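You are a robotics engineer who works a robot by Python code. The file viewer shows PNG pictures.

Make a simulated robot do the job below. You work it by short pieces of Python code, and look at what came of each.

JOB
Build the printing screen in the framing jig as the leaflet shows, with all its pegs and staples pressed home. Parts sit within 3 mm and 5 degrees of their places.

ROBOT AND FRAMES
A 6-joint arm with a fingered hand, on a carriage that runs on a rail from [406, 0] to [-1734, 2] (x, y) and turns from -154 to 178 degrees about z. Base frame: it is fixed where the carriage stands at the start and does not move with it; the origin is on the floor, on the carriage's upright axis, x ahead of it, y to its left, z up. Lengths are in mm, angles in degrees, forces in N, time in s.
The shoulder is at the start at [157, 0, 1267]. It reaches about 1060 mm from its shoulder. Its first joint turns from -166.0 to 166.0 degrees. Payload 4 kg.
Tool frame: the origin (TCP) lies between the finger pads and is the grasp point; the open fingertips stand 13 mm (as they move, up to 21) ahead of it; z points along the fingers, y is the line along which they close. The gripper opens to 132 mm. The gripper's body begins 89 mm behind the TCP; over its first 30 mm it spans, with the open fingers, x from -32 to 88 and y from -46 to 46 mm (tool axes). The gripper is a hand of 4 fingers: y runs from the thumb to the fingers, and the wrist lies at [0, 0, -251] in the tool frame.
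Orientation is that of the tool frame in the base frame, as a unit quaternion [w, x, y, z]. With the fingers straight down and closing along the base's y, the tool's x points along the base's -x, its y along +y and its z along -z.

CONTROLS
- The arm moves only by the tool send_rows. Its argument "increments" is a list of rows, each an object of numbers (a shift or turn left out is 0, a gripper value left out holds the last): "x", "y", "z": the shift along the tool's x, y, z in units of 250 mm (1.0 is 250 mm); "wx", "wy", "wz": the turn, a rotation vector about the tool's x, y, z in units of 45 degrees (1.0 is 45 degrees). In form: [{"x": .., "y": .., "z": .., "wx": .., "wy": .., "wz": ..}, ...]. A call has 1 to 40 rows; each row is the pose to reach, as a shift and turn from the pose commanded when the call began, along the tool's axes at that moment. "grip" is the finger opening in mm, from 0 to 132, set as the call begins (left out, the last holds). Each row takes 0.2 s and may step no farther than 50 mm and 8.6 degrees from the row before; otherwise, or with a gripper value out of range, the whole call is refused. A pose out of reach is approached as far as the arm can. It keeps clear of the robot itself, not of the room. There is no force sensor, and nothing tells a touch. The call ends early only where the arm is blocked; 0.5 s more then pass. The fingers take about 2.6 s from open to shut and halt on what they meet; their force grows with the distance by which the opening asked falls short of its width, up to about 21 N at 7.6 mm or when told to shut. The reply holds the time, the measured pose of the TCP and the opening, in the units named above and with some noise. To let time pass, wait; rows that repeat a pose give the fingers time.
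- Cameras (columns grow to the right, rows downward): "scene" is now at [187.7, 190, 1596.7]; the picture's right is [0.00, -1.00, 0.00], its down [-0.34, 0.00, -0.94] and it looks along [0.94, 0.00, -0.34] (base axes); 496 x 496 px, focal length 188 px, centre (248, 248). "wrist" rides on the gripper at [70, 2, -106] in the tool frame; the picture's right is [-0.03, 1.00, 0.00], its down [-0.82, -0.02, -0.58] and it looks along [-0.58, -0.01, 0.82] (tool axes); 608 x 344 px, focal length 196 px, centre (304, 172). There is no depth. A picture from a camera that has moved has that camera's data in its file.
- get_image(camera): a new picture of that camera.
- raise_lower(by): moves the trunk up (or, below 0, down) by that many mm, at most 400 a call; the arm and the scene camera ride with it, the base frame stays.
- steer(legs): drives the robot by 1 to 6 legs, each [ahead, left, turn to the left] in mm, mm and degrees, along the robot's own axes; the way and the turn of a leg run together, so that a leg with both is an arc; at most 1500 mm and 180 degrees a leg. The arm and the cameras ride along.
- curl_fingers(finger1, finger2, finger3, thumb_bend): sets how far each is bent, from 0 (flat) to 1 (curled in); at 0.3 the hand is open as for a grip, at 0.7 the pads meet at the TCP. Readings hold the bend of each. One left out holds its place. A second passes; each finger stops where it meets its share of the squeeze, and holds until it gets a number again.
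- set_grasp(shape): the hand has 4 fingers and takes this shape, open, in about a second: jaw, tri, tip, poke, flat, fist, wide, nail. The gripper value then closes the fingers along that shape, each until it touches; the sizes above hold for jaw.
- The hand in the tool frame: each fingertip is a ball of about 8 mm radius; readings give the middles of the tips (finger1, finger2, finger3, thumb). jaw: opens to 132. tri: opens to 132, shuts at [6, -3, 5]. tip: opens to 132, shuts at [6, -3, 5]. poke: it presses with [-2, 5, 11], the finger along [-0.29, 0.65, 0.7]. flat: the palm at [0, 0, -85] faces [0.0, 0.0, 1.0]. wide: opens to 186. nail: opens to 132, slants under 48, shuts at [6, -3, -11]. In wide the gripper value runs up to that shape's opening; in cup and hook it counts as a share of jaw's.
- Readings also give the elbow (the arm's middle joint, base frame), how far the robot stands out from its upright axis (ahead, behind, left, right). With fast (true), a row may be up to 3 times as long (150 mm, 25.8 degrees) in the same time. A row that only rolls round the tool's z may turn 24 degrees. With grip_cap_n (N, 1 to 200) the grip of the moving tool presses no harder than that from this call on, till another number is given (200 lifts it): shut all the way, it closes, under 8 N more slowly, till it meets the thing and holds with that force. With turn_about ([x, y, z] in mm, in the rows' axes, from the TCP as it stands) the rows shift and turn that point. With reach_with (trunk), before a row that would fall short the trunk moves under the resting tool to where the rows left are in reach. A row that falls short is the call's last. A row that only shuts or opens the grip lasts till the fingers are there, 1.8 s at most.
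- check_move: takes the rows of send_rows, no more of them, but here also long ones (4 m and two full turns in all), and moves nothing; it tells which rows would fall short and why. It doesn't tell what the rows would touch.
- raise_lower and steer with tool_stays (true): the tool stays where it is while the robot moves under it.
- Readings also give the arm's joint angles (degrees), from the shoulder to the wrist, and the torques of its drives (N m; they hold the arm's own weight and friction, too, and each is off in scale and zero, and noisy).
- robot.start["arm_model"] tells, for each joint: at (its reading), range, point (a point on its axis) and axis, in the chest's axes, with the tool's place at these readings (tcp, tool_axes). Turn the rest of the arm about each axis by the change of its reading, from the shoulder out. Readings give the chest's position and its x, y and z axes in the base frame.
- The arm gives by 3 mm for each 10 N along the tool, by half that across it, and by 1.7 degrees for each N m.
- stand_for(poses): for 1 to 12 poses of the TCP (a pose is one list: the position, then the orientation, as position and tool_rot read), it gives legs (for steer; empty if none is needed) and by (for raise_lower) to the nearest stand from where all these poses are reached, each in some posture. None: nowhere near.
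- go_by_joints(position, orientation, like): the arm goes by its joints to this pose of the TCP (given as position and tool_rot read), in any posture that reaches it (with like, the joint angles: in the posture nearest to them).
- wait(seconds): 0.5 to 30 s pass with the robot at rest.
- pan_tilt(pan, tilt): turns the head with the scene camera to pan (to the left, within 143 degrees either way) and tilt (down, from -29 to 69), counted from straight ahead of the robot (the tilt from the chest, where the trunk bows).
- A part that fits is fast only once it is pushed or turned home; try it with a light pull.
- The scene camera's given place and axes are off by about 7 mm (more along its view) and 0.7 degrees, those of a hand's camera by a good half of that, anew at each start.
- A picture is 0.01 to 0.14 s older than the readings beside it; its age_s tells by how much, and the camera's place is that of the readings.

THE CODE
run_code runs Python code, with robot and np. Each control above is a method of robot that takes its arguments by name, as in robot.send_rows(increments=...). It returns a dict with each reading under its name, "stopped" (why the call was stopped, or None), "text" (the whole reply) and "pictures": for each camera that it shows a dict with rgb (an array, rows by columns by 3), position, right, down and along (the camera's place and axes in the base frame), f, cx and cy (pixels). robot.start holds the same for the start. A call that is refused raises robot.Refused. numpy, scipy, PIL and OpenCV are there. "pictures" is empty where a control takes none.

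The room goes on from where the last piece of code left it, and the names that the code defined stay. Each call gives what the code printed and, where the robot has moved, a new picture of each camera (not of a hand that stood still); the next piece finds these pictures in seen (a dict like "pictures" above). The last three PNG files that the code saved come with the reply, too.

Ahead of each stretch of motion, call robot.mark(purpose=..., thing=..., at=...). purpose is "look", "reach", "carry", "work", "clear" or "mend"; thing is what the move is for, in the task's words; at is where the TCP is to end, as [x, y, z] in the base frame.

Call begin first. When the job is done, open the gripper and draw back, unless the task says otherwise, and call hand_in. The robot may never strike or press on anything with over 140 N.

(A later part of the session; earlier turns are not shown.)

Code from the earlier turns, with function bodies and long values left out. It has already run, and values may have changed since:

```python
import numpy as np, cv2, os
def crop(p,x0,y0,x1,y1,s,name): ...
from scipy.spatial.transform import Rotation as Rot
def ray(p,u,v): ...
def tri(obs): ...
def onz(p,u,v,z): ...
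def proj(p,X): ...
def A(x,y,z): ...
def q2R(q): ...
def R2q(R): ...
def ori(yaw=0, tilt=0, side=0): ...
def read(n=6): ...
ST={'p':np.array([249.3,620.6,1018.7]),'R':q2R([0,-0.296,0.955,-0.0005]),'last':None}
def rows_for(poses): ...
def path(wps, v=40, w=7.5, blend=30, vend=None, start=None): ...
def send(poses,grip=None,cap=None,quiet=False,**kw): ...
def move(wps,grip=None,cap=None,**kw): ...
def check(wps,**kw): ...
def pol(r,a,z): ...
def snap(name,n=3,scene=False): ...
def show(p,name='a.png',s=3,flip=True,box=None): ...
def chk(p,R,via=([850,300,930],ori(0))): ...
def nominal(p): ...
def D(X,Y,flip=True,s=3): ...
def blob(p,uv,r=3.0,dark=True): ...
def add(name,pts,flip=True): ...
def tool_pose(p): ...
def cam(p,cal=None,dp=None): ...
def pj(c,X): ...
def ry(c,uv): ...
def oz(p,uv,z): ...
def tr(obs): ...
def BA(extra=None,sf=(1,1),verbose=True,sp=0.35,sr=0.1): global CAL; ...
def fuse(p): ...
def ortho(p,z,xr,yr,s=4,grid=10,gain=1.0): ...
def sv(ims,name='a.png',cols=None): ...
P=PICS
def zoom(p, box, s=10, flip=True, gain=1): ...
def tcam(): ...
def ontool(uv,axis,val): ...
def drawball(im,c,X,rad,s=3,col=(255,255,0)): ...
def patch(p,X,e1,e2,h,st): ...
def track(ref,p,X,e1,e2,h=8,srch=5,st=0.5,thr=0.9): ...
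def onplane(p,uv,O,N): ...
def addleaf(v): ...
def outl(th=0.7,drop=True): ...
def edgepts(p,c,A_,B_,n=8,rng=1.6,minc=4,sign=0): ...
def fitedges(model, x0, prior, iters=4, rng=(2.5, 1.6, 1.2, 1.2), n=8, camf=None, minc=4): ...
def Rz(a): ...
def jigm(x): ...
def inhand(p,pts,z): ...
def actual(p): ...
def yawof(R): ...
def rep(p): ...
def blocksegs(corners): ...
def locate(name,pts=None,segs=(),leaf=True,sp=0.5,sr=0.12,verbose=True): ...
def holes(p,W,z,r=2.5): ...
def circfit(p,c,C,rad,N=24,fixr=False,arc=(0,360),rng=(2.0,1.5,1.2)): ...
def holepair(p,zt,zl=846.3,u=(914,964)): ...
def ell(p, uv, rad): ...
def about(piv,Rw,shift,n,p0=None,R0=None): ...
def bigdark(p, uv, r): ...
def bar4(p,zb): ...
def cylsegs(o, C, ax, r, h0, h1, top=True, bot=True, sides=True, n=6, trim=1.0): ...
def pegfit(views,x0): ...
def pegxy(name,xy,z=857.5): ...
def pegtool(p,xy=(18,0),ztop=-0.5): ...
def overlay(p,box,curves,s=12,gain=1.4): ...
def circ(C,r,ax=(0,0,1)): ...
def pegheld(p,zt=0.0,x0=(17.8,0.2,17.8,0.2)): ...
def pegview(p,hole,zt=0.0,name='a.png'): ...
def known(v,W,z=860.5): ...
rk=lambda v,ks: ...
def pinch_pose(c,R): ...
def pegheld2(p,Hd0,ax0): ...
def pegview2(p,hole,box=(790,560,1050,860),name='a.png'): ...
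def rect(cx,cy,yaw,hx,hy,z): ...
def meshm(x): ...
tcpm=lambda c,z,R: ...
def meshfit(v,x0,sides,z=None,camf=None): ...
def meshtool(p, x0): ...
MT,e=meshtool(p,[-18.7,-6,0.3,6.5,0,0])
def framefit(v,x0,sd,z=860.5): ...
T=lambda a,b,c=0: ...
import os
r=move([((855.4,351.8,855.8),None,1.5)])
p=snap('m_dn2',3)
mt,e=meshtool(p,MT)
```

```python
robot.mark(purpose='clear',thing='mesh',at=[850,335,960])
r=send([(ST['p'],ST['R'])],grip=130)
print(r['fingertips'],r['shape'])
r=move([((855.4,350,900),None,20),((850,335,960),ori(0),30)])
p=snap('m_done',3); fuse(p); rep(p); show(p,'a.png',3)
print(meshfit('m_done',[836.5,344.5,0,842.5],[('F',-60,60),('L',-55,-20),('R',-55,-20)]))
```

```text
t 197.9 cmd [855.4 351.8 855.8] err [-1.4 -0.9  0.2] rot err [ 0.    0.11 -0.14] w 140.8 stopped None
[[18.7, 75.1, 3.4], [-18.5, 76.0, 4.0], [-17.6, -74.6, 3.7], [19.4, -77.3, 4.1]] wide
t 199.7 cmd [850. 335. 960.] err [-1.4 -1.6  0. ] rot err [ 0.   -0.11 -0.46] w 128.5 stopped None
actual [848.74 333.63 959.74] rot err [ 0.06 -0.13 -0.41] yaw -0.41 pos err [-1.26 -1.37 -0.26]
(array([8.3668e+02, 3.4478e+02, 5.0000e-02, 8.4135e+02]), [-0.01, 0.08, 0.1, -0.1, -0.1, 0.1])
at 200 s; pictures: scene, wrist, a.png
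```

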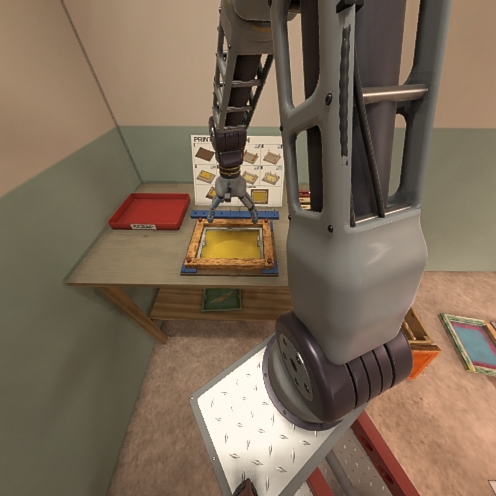

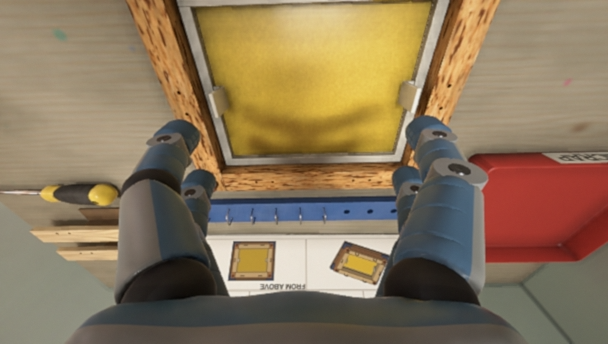

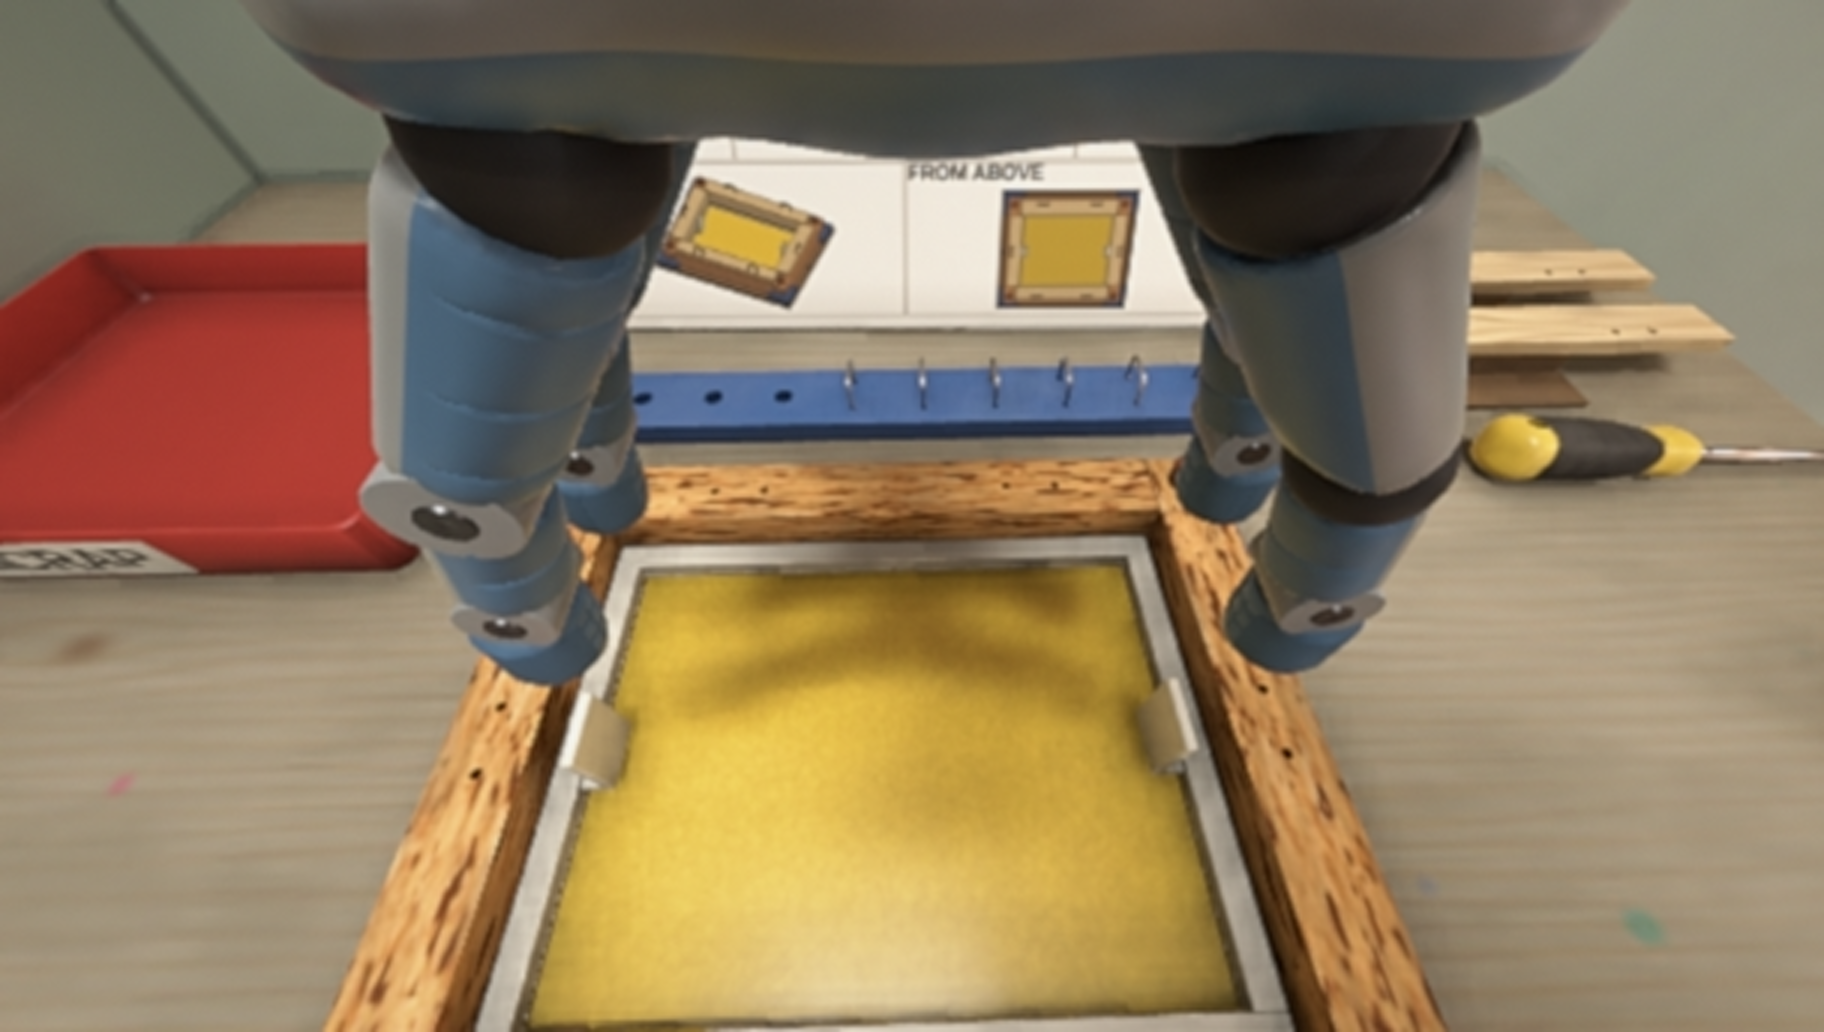

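```python
print(list(P.keys()))
c0=np.array([1095,-23,852.])
for k,q in P.items():
    if k=='_' or q['rgb'].shape[0]!=344: continue
    try:
        c=cam(q);x=(c0-c[0])@c[1];uv=pj(c,c0)
        if x[2]>0 and 0<uv[0]<608 and 0<uv[1]<344: print(k,c[0].round(0),'dist',np.linalg.norm(c0-c[0]).round(0),'depth',x[2].round(0),'uv',uv.round(0), 'disp',((608-uv[0])*3).round(0),((344-uv[1])*3).round(0))
    except Exception as e: print(k,e)
```

```text
['mesh1', 's2', 'peg1', 'leaf1', 'leaf2', 'rack1', 's3', 'bars1', 'bars2', 'g1', 'g1c', 'c1', 'c1b', 'c1c', 'd1', 'g2', 'g2c', 'c2', 'c2c', 'c2d', 'd2', 'g3', 'g3c', 'c3', 'c3b', 'c3c', 'c3d', 'c3e', 'c3f', 'c3g', 'c3h', 'c3i', 'd3', 'g4', 'g4c', 'c4', 'c4b', 'c4c', 'c4d', 't0', 't1', 't2', '_', 't3', 't4', 't5', 't6', 't7', 't8', 't9', 't10', 'u0', 'u1', 'u2', 'u3', 'u4', 'u5', 'u6', 'v1', 'v2', 'v3', 'v4', 'v5', 'v6', 'v7', 'v8', 'w1', 'w2', 'w3', 'w4', 'w5', 'w6', 'm0', 'm1', 'm2', 'm3', 'm4', 'm5', 'm6', 'm_hold', 'm_over', 'm_in', 'm_dn', 'm_dn2', 'm_done']
mesh1 [ 621.  692. 1108.] dist 895.0 depth 488.0 uv [ 19. 272.] disp 1767.0 215.0
leaf2 [ 999.  243. 1057.] dist 349.0 depth 191.0 uv [31. 49.] disp 1731.0 886.0
rack1 [ 840.  242. 1056.] dist 421.0 depth 327.0 uv [146. 150.] disp 1385.0 582.0
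bars1 [ 830.  102. 1059.] dist 359.0 depth 324.0 uv [230. 231.] disp 1133.0 340.0
g1 [801. 132. 984.] dist 357.0 depth 280.0 uv [199. 288.] disp 1228.0 168.0
g1c [801. 133. 954.] dist 348.0 depth 256.0 uv [189. 312.] disp 1257.0 97.0
g2 [800.  75. 974.] dist 334.0 depth 272.0 uv [239. 296.] disp 1107.0 145.0
g2c [801.  75. 953.] dist 326.0 depth 254.0 uv [234. 314.] disp 1122.0 91.0
c2 [733. 395. 975.] dist 566.0 depth 340.0 uv [517. 323.] disp 273.0 62.0
c2c [733. 396. 965.] dist 565.0 depth 332.0 uv [522. 331.] disp 258.0 38.0
c2d [732. 396. 965.] dist 565.0 depth 332.0 uv [522. 331.] disp 257.0 38.0
d2 [ 717.  266. 1034.] dist 510.0 depth 421.0 uv [337. 302.] disp 812.0 127.0
g3 [704.  18. 975.] dist 412.0 depth 326.0 uv [285. 322.] disp 968.0 66.0
g3c [705.  17. 955.] dist 406.0 depth 311.0 uv [282. 335.] disp 977.0 27.0
c3 [736. 211. 991.] dist 451.0 depth 323.0 uv [165. 303.] disp 1329.0 122.0
c3b [735. 210. 984.] dist 449.0 depth 316.0 uv [158. 305.] disp 1350.0 116.0
c3c [735. 209. 982.] dist 448.0 depth 314.0 uv [155. 306.] disp 1358.0 113.0
c3d [734. 210. 970.] dist 446.0 depth 306.0 uv [150. 313.] disp 1375.0 94.0
c3e [734. 209. 971.] dist 446.0 depth 306.0 uv [150. 313.] disp 1373.0 93.0
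c3f [733. 209. 973.] dist 447.0 depth 308.0 uv [154. 313.] disp 1363.0 92.0
c3g [740. 210. 969.] dist 441.0 depth 287.0 uv [142. 333.] disp 1398.0 33.0
c3h [741. 209. 969.] dist 440.0 depth 287.0 uv [142. 332.] disp 1397.0 36.0
c3i [741. 210. 970.] dist 440.0 depth 285.0 uv [139. 333.] disp 1408.0 33.0
d3 [ 727.  173. 1023.] dist 451.0 depth 356.0 uv [200. 284.] disp 1224.0 179.0
g4 [719. -39. 974.] dist 396.0 depth 318.0 uv [317. 318.] disp 874.0 79.0
g4c [719. -39. 955.] dist 390.0 depth 302.0 uv [317. 332.] disp 872.0 37.0
u0 [ 968.  531. 1024.] dist 594.0 depth 460.0 uv [364. 321.] disp 732.0 68.0
u3 [ 679.  212. 1011.] dist 504.0 depth 374.0 uv [185. 304.] disp 1269.0 120.0
u4 [678. 211. 988.] dist 497.0 depth 355.0 uv [179. 319.] disp 1286.0 76.0
u5 [ 679.  211. 1011.] dist 503.0 depth 375.0 uv [186. 303.] disp 1266.0 124.0
u6 [679. 213. 995.] dist 499.0 depth 361.0 uv [181. 313.] disp 1282.0 93.0
v1 [878. 316. 951.] dist 414.0 depth 241.0 uv [ 29. 175.] disp 1736.0 508.0
v2 [878. 317. 926.] dist 410.0 depth 231.0 uv [ 17. 195.] disp 1774.0 448.0
v3 [871. 283. 971.] dist 397.0 depth 391.0 uv [278. 197.] disp 991.0 442.0
v4 [869. 282. 968.] dist 398.0 depth 391.0 uv [278. 198.] disp 989.0 439.0
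v5 [869. 282. 948.] dist 392.0 depth 382.0 uv [277. 208.] disp 992.0 408.0
v6 [ 892.  225. 1012.] dist 358.0 depth 284.0 uv [179. 257.] disp 1287.0 262.0
v7 [893. 227. 997.] dist 352.0 depth 270.0 uv [171. 269.] disp 1312.0 224.0
v8 [894. 226. 996.] dist 351.0 depth 268.0 uv [170. 271.] disp 1314.0 220.0
w3 [ 678.  481. 1012.] dist 673.0 depth 380.0 uv [ 48. 304.] disp 1680.0 121.0
w4 [ 680.  481. 1010.] dist 672.0 depth 376.0 uv [ 45. 305.] disp 1689.0 118.0
w5 [681. 482. 988.] dist 667.0 depth 356.0 uv [ 29. 320.] disp 1736.0 73.0
w6 [679. 482. 996.] dist 670.0 depth 360.0 uv [ 32. 318.] disp 1728.0 77.0
m_over [ 785.  353. 1000.] dist 509.0 depth 306.0 uv [ 67. 283.] disp 1622.0 182.0
m_in [785. 352. 985.] dist 505.0 depth 293.0 uv [ 57. 294.] disp 1654.0 151.0
m_dn [785. 353. 967.] dist 501.0 depth 278.0 uv [ 43. 308.] disp 1696.0 108.0
m_dn2 [785. 353. 965.] dist 500.0 depth 274.0 uv [ 38. 312.] disp 1709.0 96.0
m_done [ 778.  336. 1068.] dist 526.0 depth 366.0 uv [115. 247.] disp 1478.0 292.0
at 200 s; pictures: none, as the robot has not moved
```

```python
show(P['bars1'],'a.png',3);show(P['rack1'],'b.png',3);show(P['v2'],'c.png',3)
```

```text
at 200 s; pictures: a.png, b.png, c.png
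```

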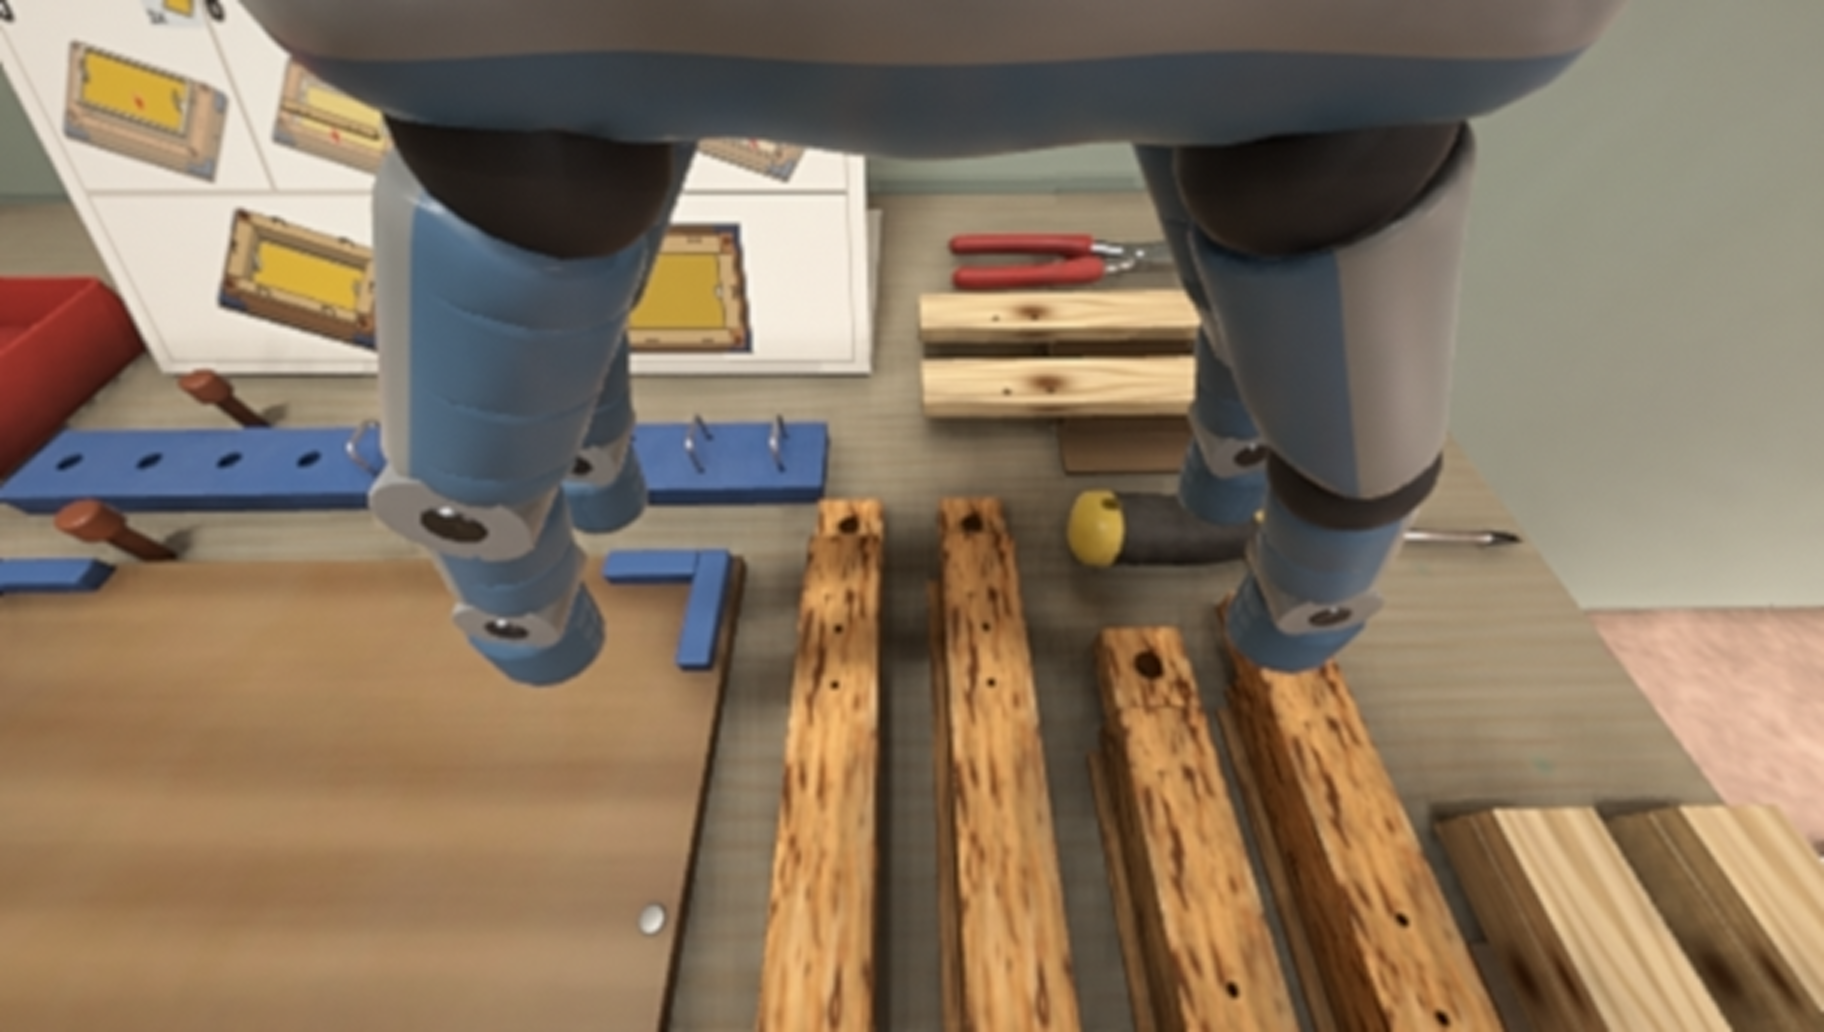

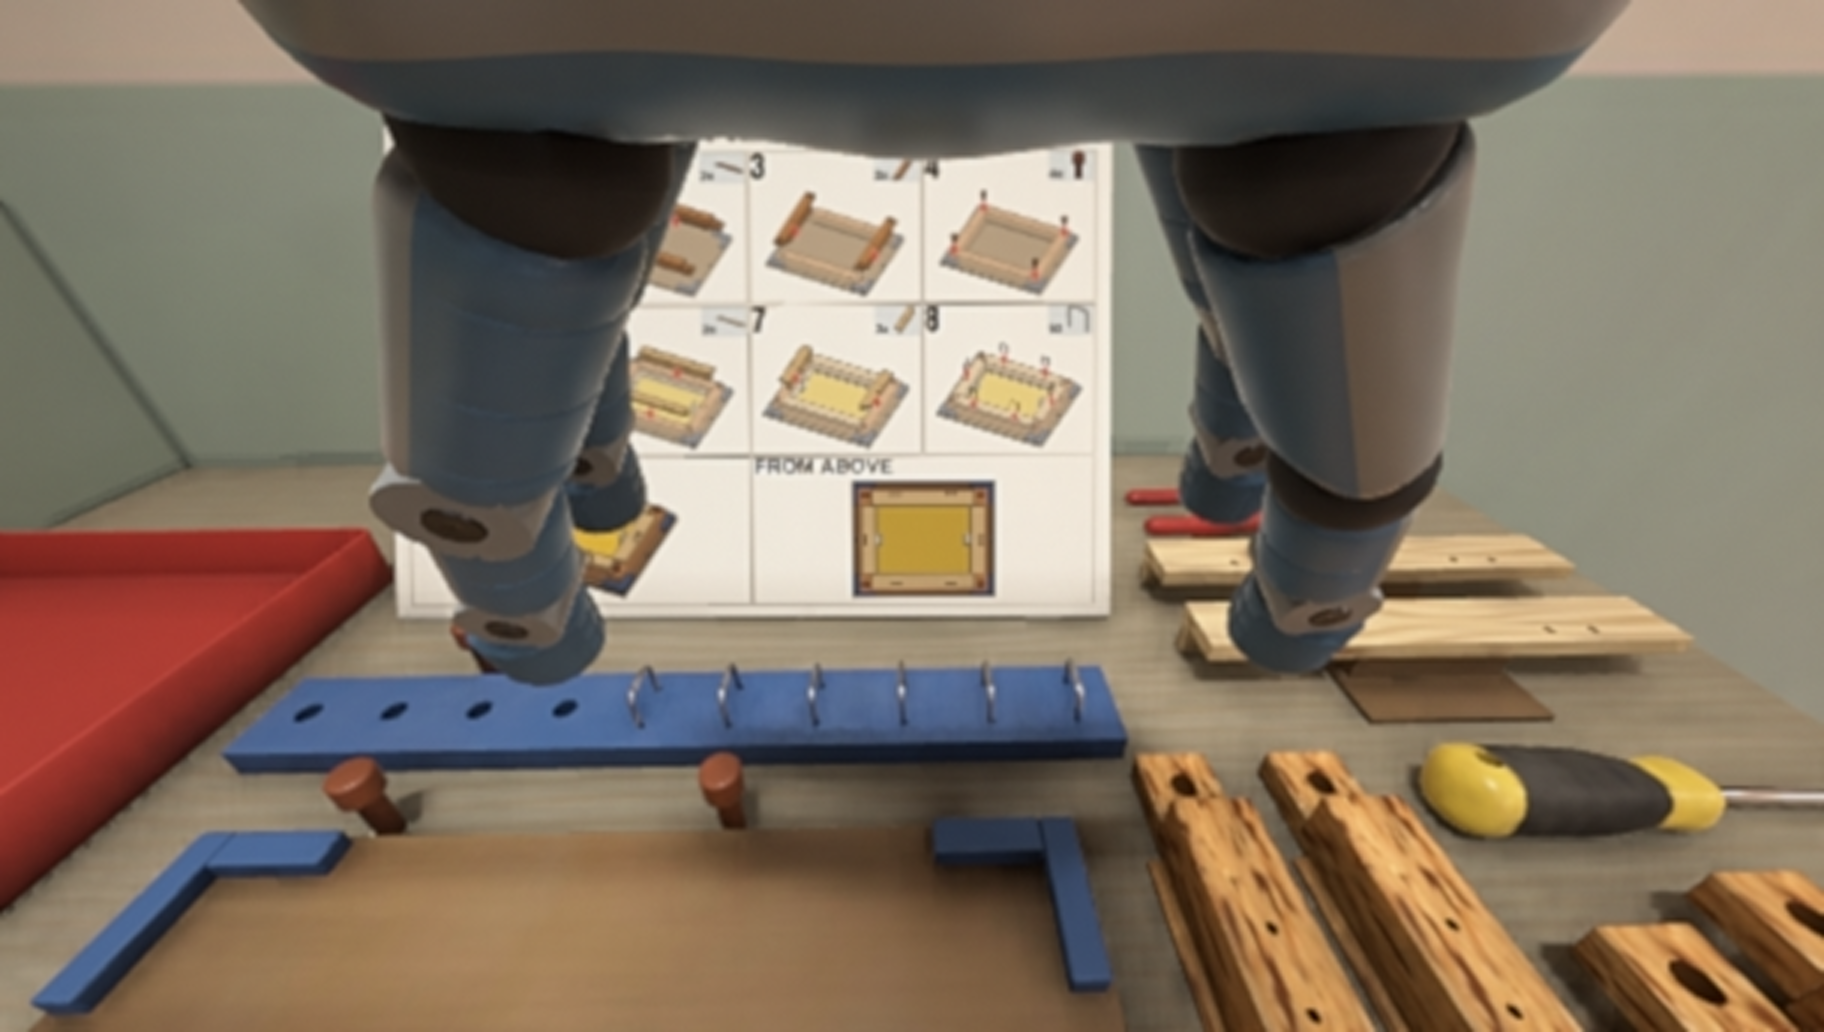

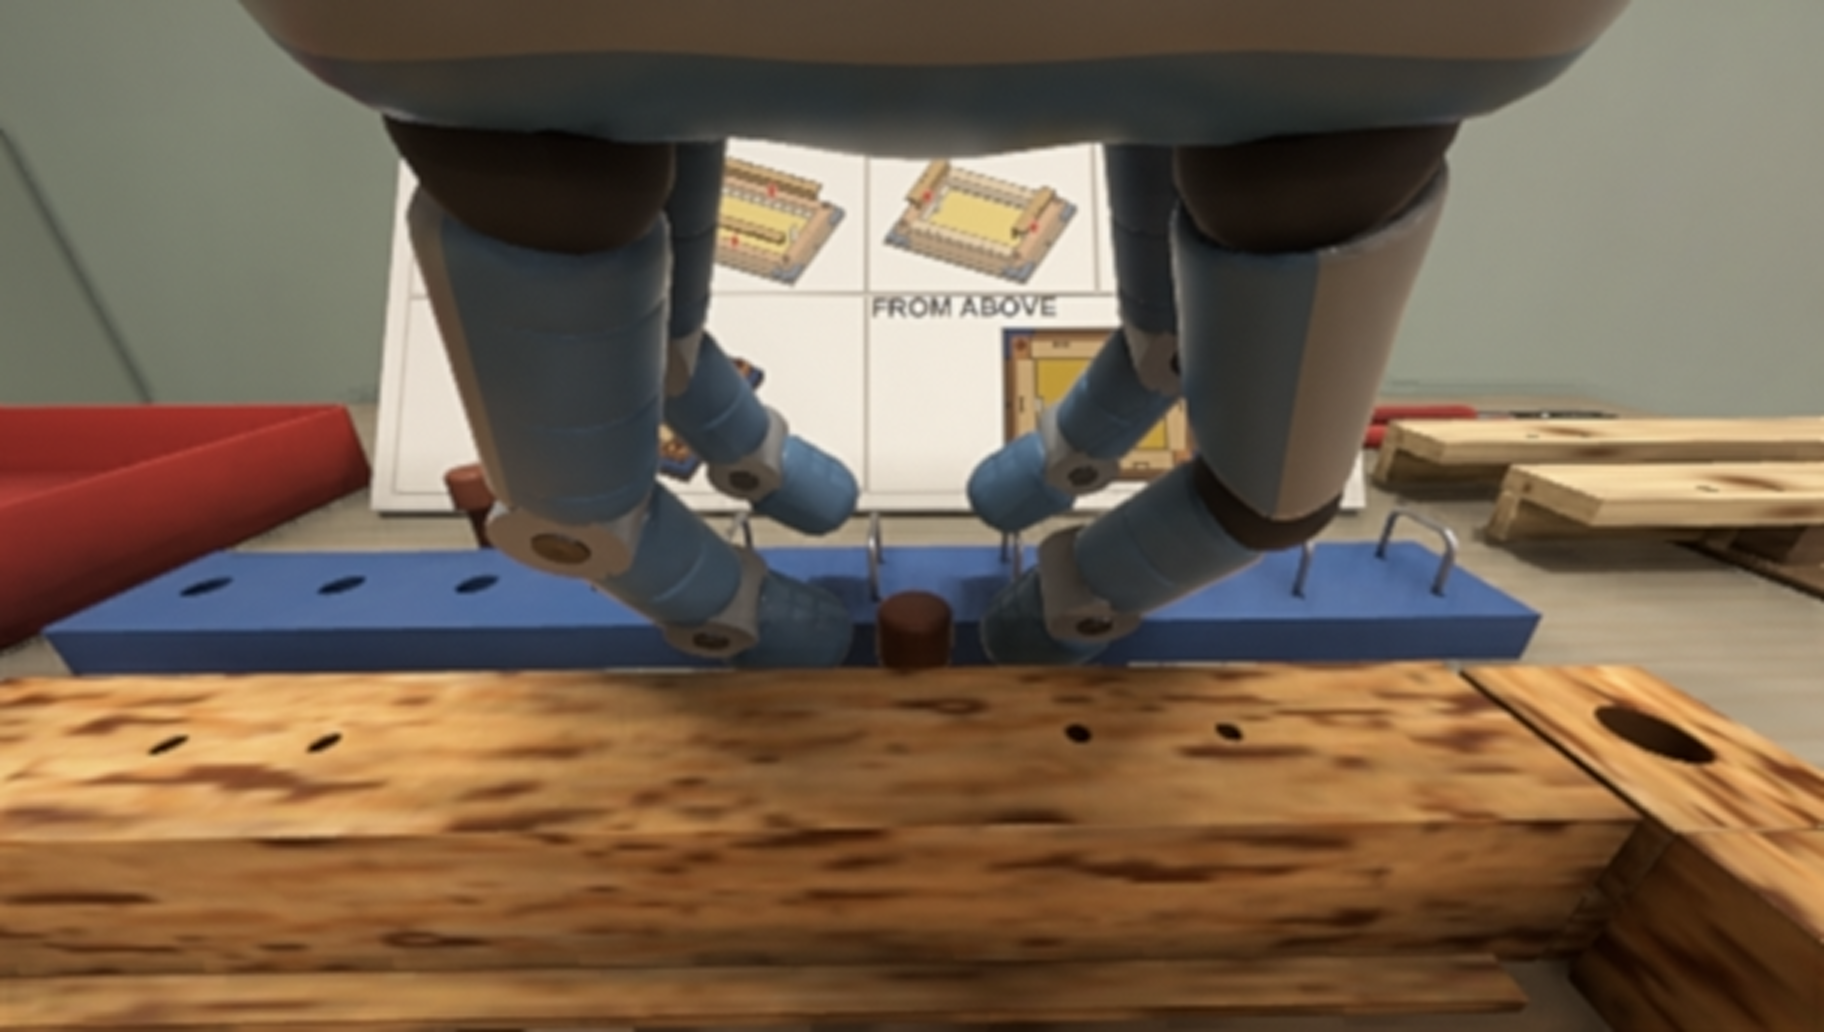

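```python
sv([zoom(P['v2'],(1340,380,1824,600),10),zoom(P['v1'],(1340,440,1824,660),10)],'a.png',1)
show(P['leaf2'],'b.png',3)
sv([zoom(P['rack1'],(1120,480,1720,740),9)],'c.png',1)
```

```text
at 200 s; pictures: a.png, b.png, c.png
```

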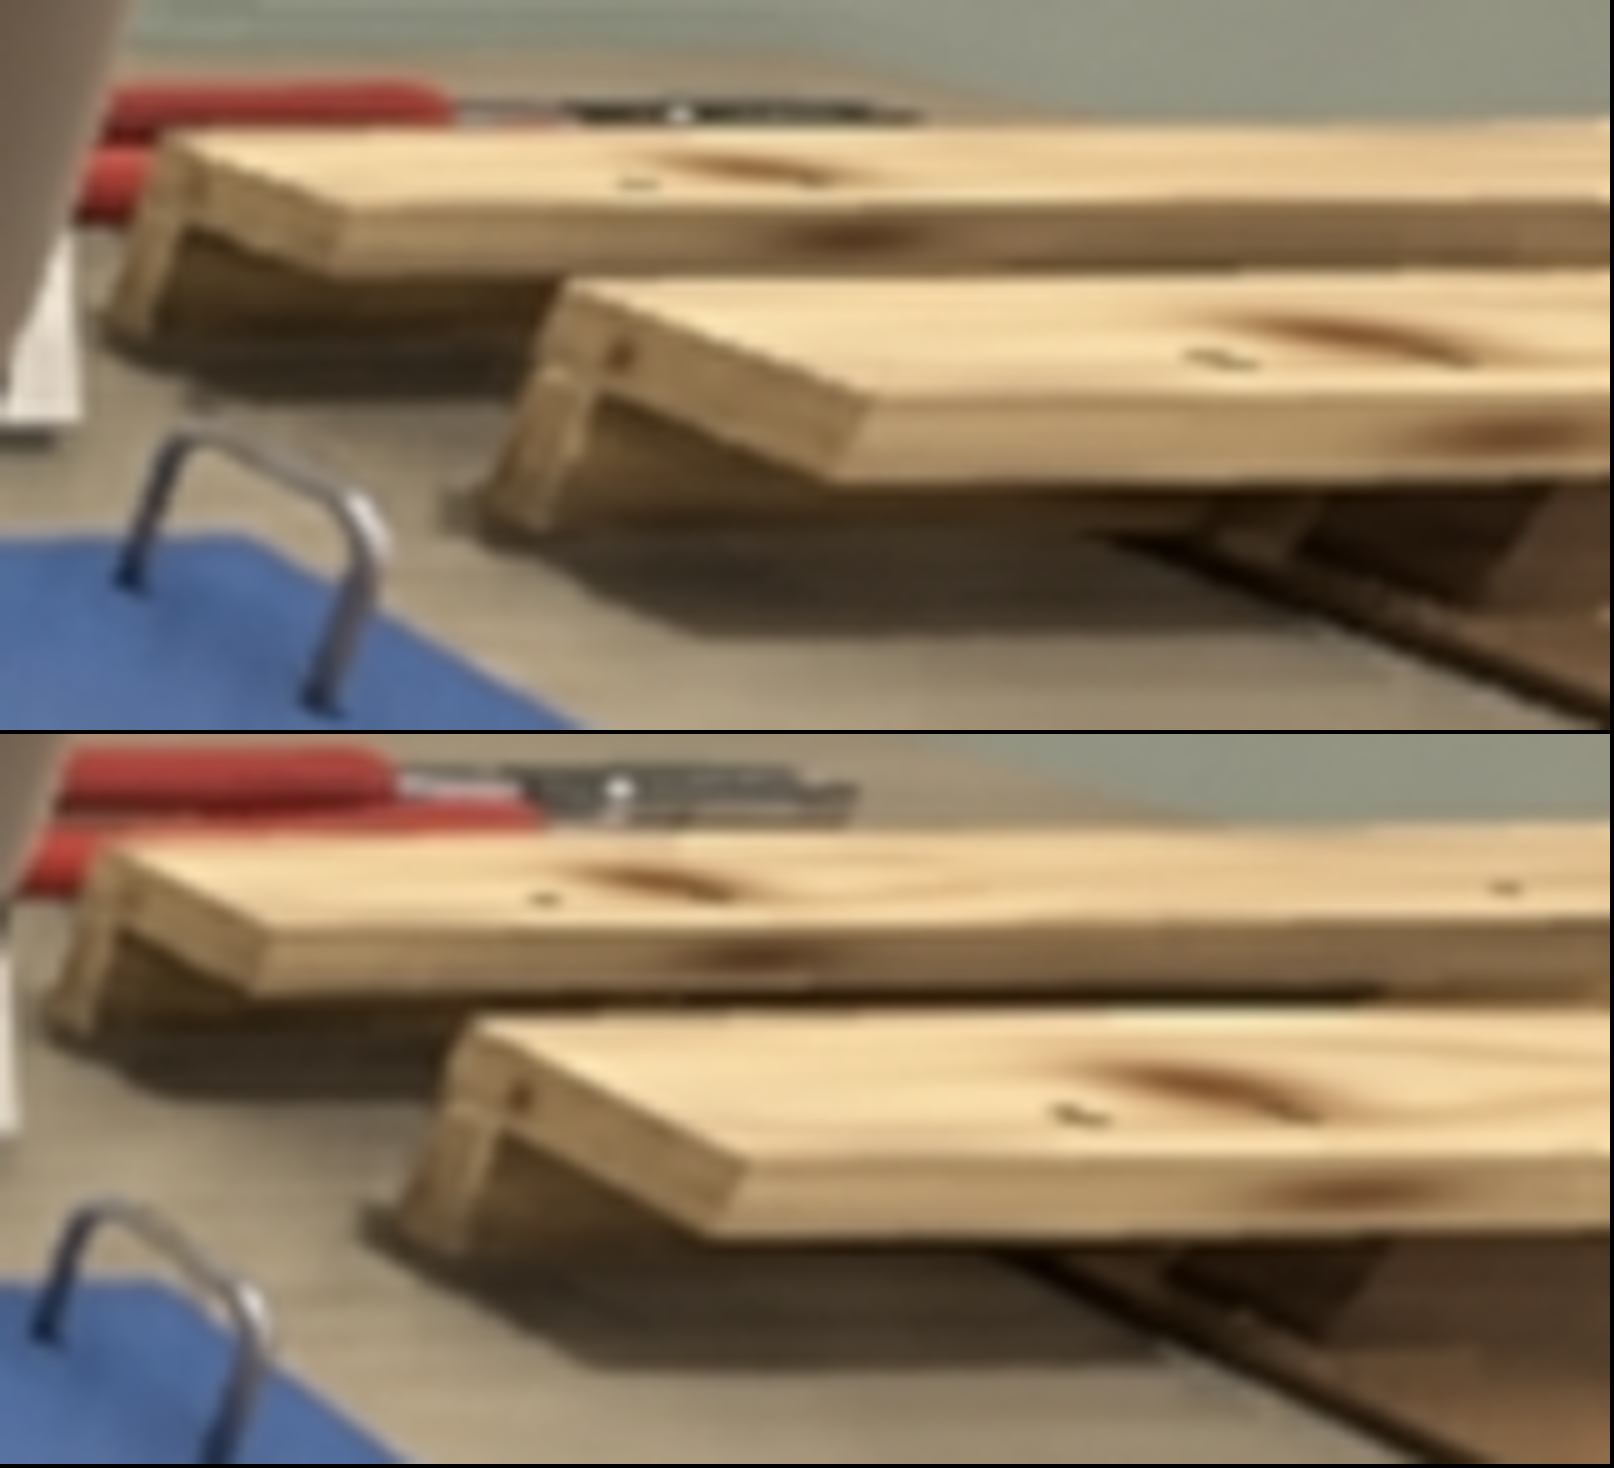

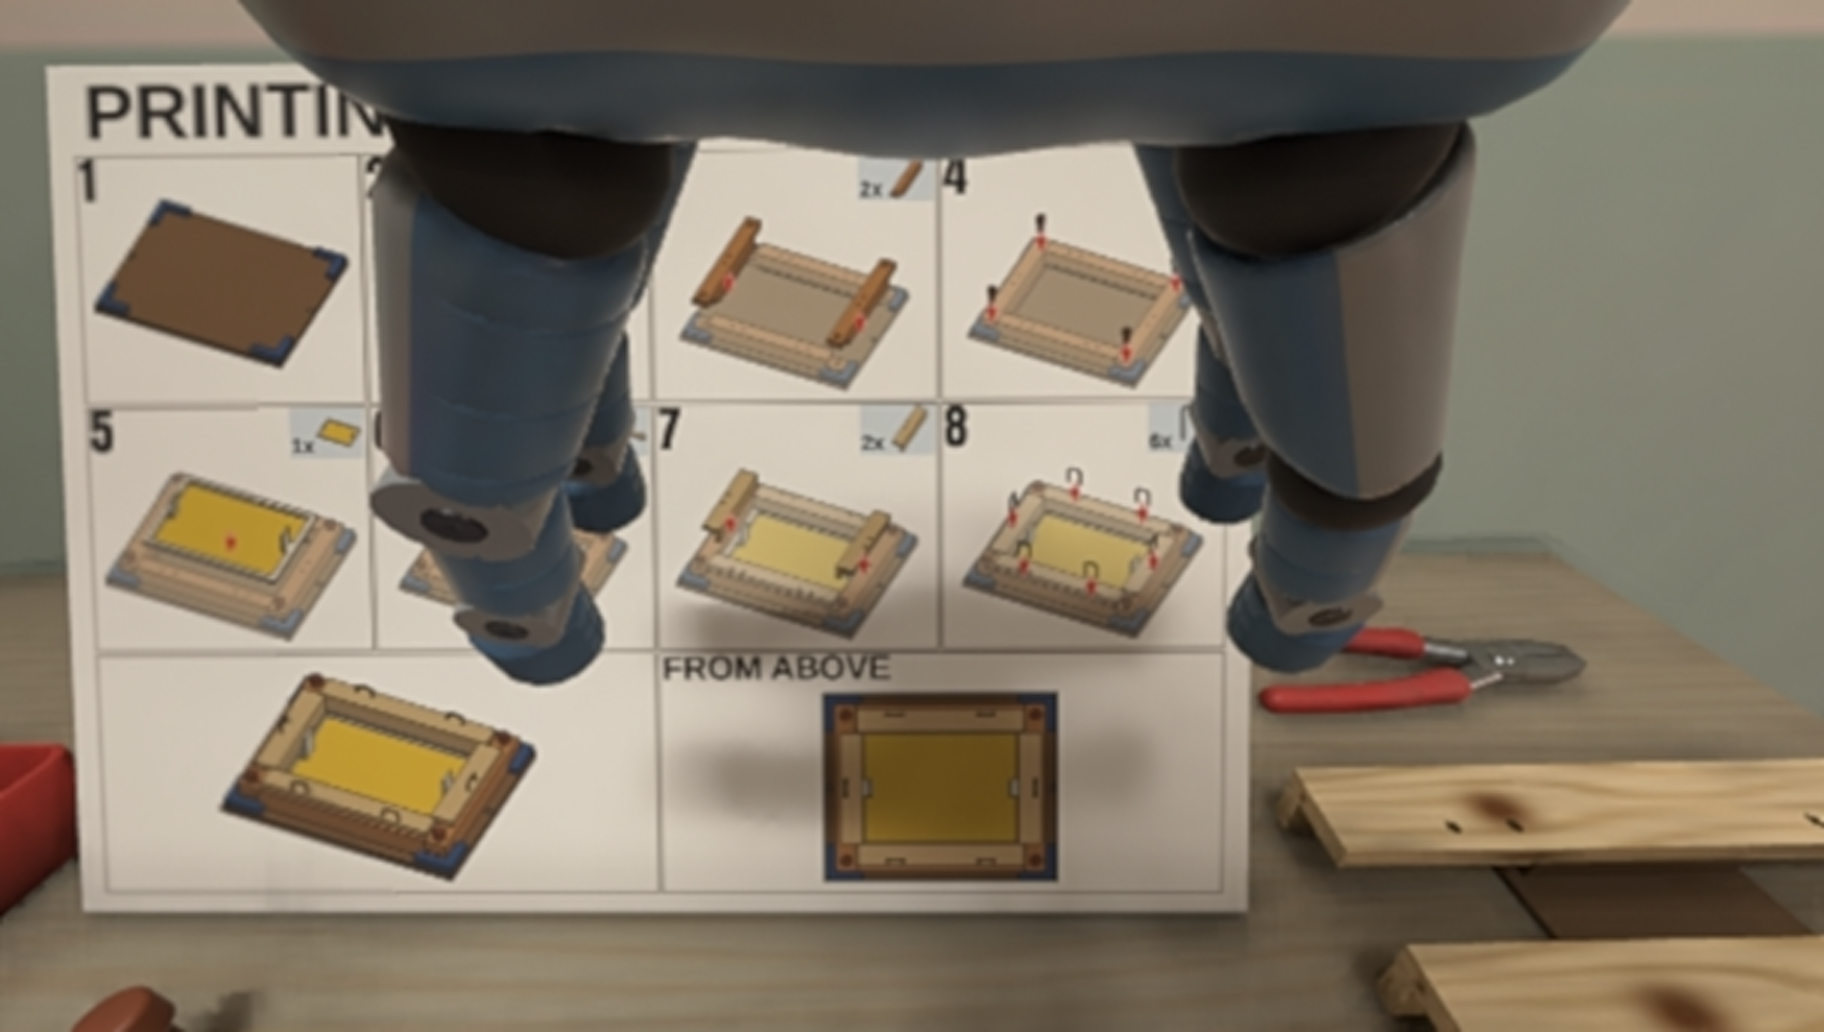

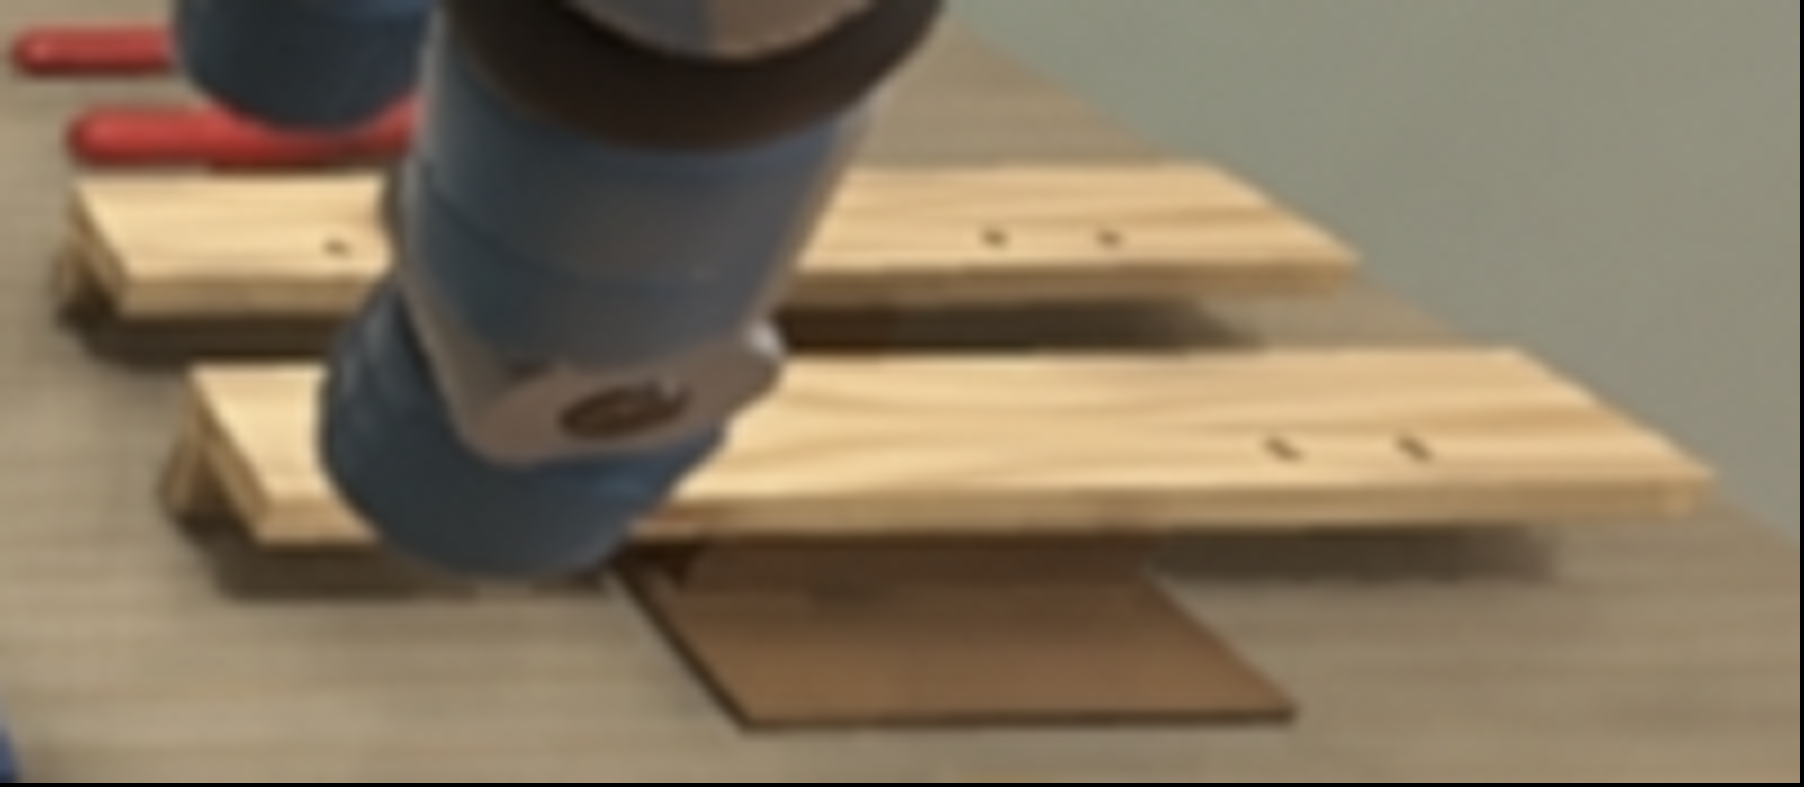

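```python
def ZB(box,s):
    u1=int(608-box[0]/3);v1=int(344-box[1]/3)
    return lambda a,b:(u1-a/s,v1-b/s)
r1=ZB((1120,480,1720,740),9);v2=ZB((1340,380,1824,600),10);v1=lambda a,b:ZB((1340,440,1824,660),10)(a,b-734)
obs={'A_fl':[('rack1',r1(190,368)),('v2',v2(572,283)),('v1',v1(476,1020)),('leaf2',D(1408,944)),('bars1',D(921,359))],
'A_nl':[('rack1',r1(270,500)),('v2',v2(878,398)),('v1',v1(752,1160)),('bars1',D(925,402))],
'A_nlb':[('rack1',r1(258,543)),('v2',v2(835,485)),('v1',v1(708,1240)),('bars1',D(924,417))],
'A_h1':[('v2',v2(1222,360)),('v1',v1(1082,1115)),('bars1',D(1007,392))],
'A_h3':[('rack1',r1(1283,449)),('m_done',D(1616,331))],
'A_h4':[('rack1',r1(1413,447)),('m_done',D(1652,330))],
'A_nr':[('rack1',r1(1715,470)),('m_done',D(1734,339))],
'A_fr':[('rack1',r1(1520,348)),('m_done',D(1692,305))],
'B_fl':[('rack1',r1(75,183)),('v2',v2(172,135)),('v1',v1(112,845)),('leaf2',D(1296,769)),('bars1',D(919,295))],
'B_nl':[('rack1',r1(130,280)),('v2',v2(352,207)),('v1',v1(275,930)),('leaf2',D(1345,854))],
'B_h1':[('rack1',r1(337,247)),('v2',v2(640,185)),('v1',v1(545,900)),('leaf2',D(1454,827)),('bars1',D(995,318))],
'B_h3':[('rack1',r1(993,238)),('v1',v1(1505,888)),('leaf2',D(1815,820)),('m_done',D(1549,272))],
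'B_h4':[('rack1',r1(1108,238)),('m_done',D(1582,271))],
'B_nr':[('rack1',r1(1360,258)),('m_done',D(1655,277))]}
for k,o in obs.items():
    print(k,tr([(P[v],uv) for v,uv in o]), [oz(P[v],uv,851)[:2].round(1) for v,uv in o])
def oy(p,uv,y):
    o,d=ry(cam(p),uv);return o+d*(y-o[1])/d[1]
for n,uv in dict(fl=(572,283),nl=(878,398),nlb=(835,485),lo=(480,515),li=(545,535),ic=(597,393)).items(): print(n,oy(P['v2'],v2(*uv),97).round(1))
```

```text
A_fl (array([1080.70607921,   93.77597698,  851.62059658]), [0.31, 0.65, 0.08, 0.81, 0.46]) [array([1081.2,   93.9]), array([1080.4,   93.6]), array([1082.1,   92.3]), array([1080.9,   92.7]), array([1082.5,   93.9])]
A_nl (array([1049.72255127,   93.03310948,  850.34250422]), [0.59, 0.4, 0.36, 0.36]) [array([1048.2,   94.5]), array([1048. ,   94.9]), array([1049.3,   93.7]), array([1049.6,   92.7])]
A_nlb (array([1049.19288941,   93.31105356,  841.04991248]), [0.35, 0.37, 0.71, 0.17]) [array([1038.9,  100.6]), array([1029.3,  119. ]), array([1034.5,  113.2]), array([1039.1,   93.5])]
A_h1 (array([1056.85926665,   50.57788861,  850.96461332]), [0.14, 0.65, 0.31]) [array([1056.5,   51. ]), array([1058. ,   49.6]), array([1056.1,   50.6])]
A_h3 (array([1046.82793226,  -66.86286791,  858.885535  ]), [0.95, 0.69]) [array([1056.1,  -78.8]), array([1056. ,  -82.4])]
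A_h4 (array([1047.53464568,  -88.72809061,  858.41093854]), [0.8, 0.58]) [array([1056. , -100.7]), array([1056.4, -104.2])]
A_nr (array([1051.8745958 , -151.26667079,  847.79339777]), [1.43, 1.06]) [array([1049.5, -144.2]), array([1047.1, -145.3])]
A_fr (array([1077.698597  , -142.09411091,  852.89151474]), [0.95, 0.72]) [array([1080.8, -145.1]), array([1079.5, -146.8])]
B_fl (array([1139.7087565 ,   93.3772697 ,  851.41888081]), [0.16, 0.12, 0.28, 0.51, 0.17]) [array([1140.1,   93.4]), array([1141. ,   92.1]), array([1140.3,   92.5]), array([1140.6,   92.6]), array([1140.2,   93.6])]
B_nl (array([1107.93458243,   94.65561885,  851.01967186]), [0.36, 0.19, 0.45, 0.19]) [array([1107.1,   94.7]), array([1108.1,   94.7]), array([1109.1,   94.1]), array([1107.9,   94.5])]
B_h1 (array([1116.7522549 ,   50.67496907,  851.17564101]), [0.21, 0.33, 0.97, 0.86, 0.13]) [array([1116.5,   50.5]), array([1116. ,   51.2]), array([1118.3,   50.4]), array([1116.6,   49.9]), array([1117.3,   50.7])]
B_h3 (array([1116.82404946,  -80.11468616,  851.12730919]), [0.75, 2.19, 0.49, 1.46]) [array([1116.2,  -78.4]), array([1119.5,  -81. ]), array([1116.6,  -80.4]), array([1116.2,  -82.7])]
B_h4 (array([1099.54219899,  -81.46433399,  862.47026917]), [0.36, 0.28]) [array([1115.6, -100.6]), array([1116.8, -104.7])]
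B_nr (array([1093.98373574, -123.83531937,  861.23422733]), [0.44, 0.33]) [array([1107.9, -142.9]), array([1109. , -146.7])]
fl [1077.3   97.   852.1]
nl [1046.4   97.   851.7]
nlb [1046.2   97.   842.7]
lo [1076.2   97.   824.5]
li [1068.8   97.   825.7]
ic [1070.1   97.   842.2]
at 200 s; pictures: none, as the robot has not moved
```

```python
robot.mark(purpose='reach',thing='long strip',at=[1064,-25.3,852])
r=robot.set_grasp(shape='jaw');print(r['fingertips'])
check([((1064,-25.3,900),ori(-90))])
r=move([((1040,15,930),ori(-80)),((1064,-25.3,885),ori(-90),25)],grip=42)
print(r['fingertips'])
p=snap('la0',3); fuse(p); rep(p); show(p,'a.png',3)
```

```text
[[18.2, 74.1, 5.0], [-18.6, 74.0, 5.1], [-18.0, -74.3, 4.6], [18.3, -73.2, 4.3]]
every row is in reach
fingertips at the last pose, as now bent (base frame): [[1136.0, -8.0, 895.0], [1136.0, -44.0, 895.0], [988.0, -44.0, 895.0], [988.0, -7.0, 895.0]]
t 204.0 cmd [1064.   -25.3  885. ] err [-0.4 -1.1 -1.2] rot err [-0.    0.16 -0.16] w 41.9 stopped None
[[17.8, 29.5, 4.8], [-17.9, 29.4, 5.1], [-18.0, -28.9, 4.7], [18.9, -29.1, 5.3]]
actual [1063.77  -26.53  884.04] rot err [-0.07  0.08 -0.14] yaw -90.14 pos err [-0.23 -1.23 -0.96]
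at 204 s; pictures: scene, wrist, a.png
```

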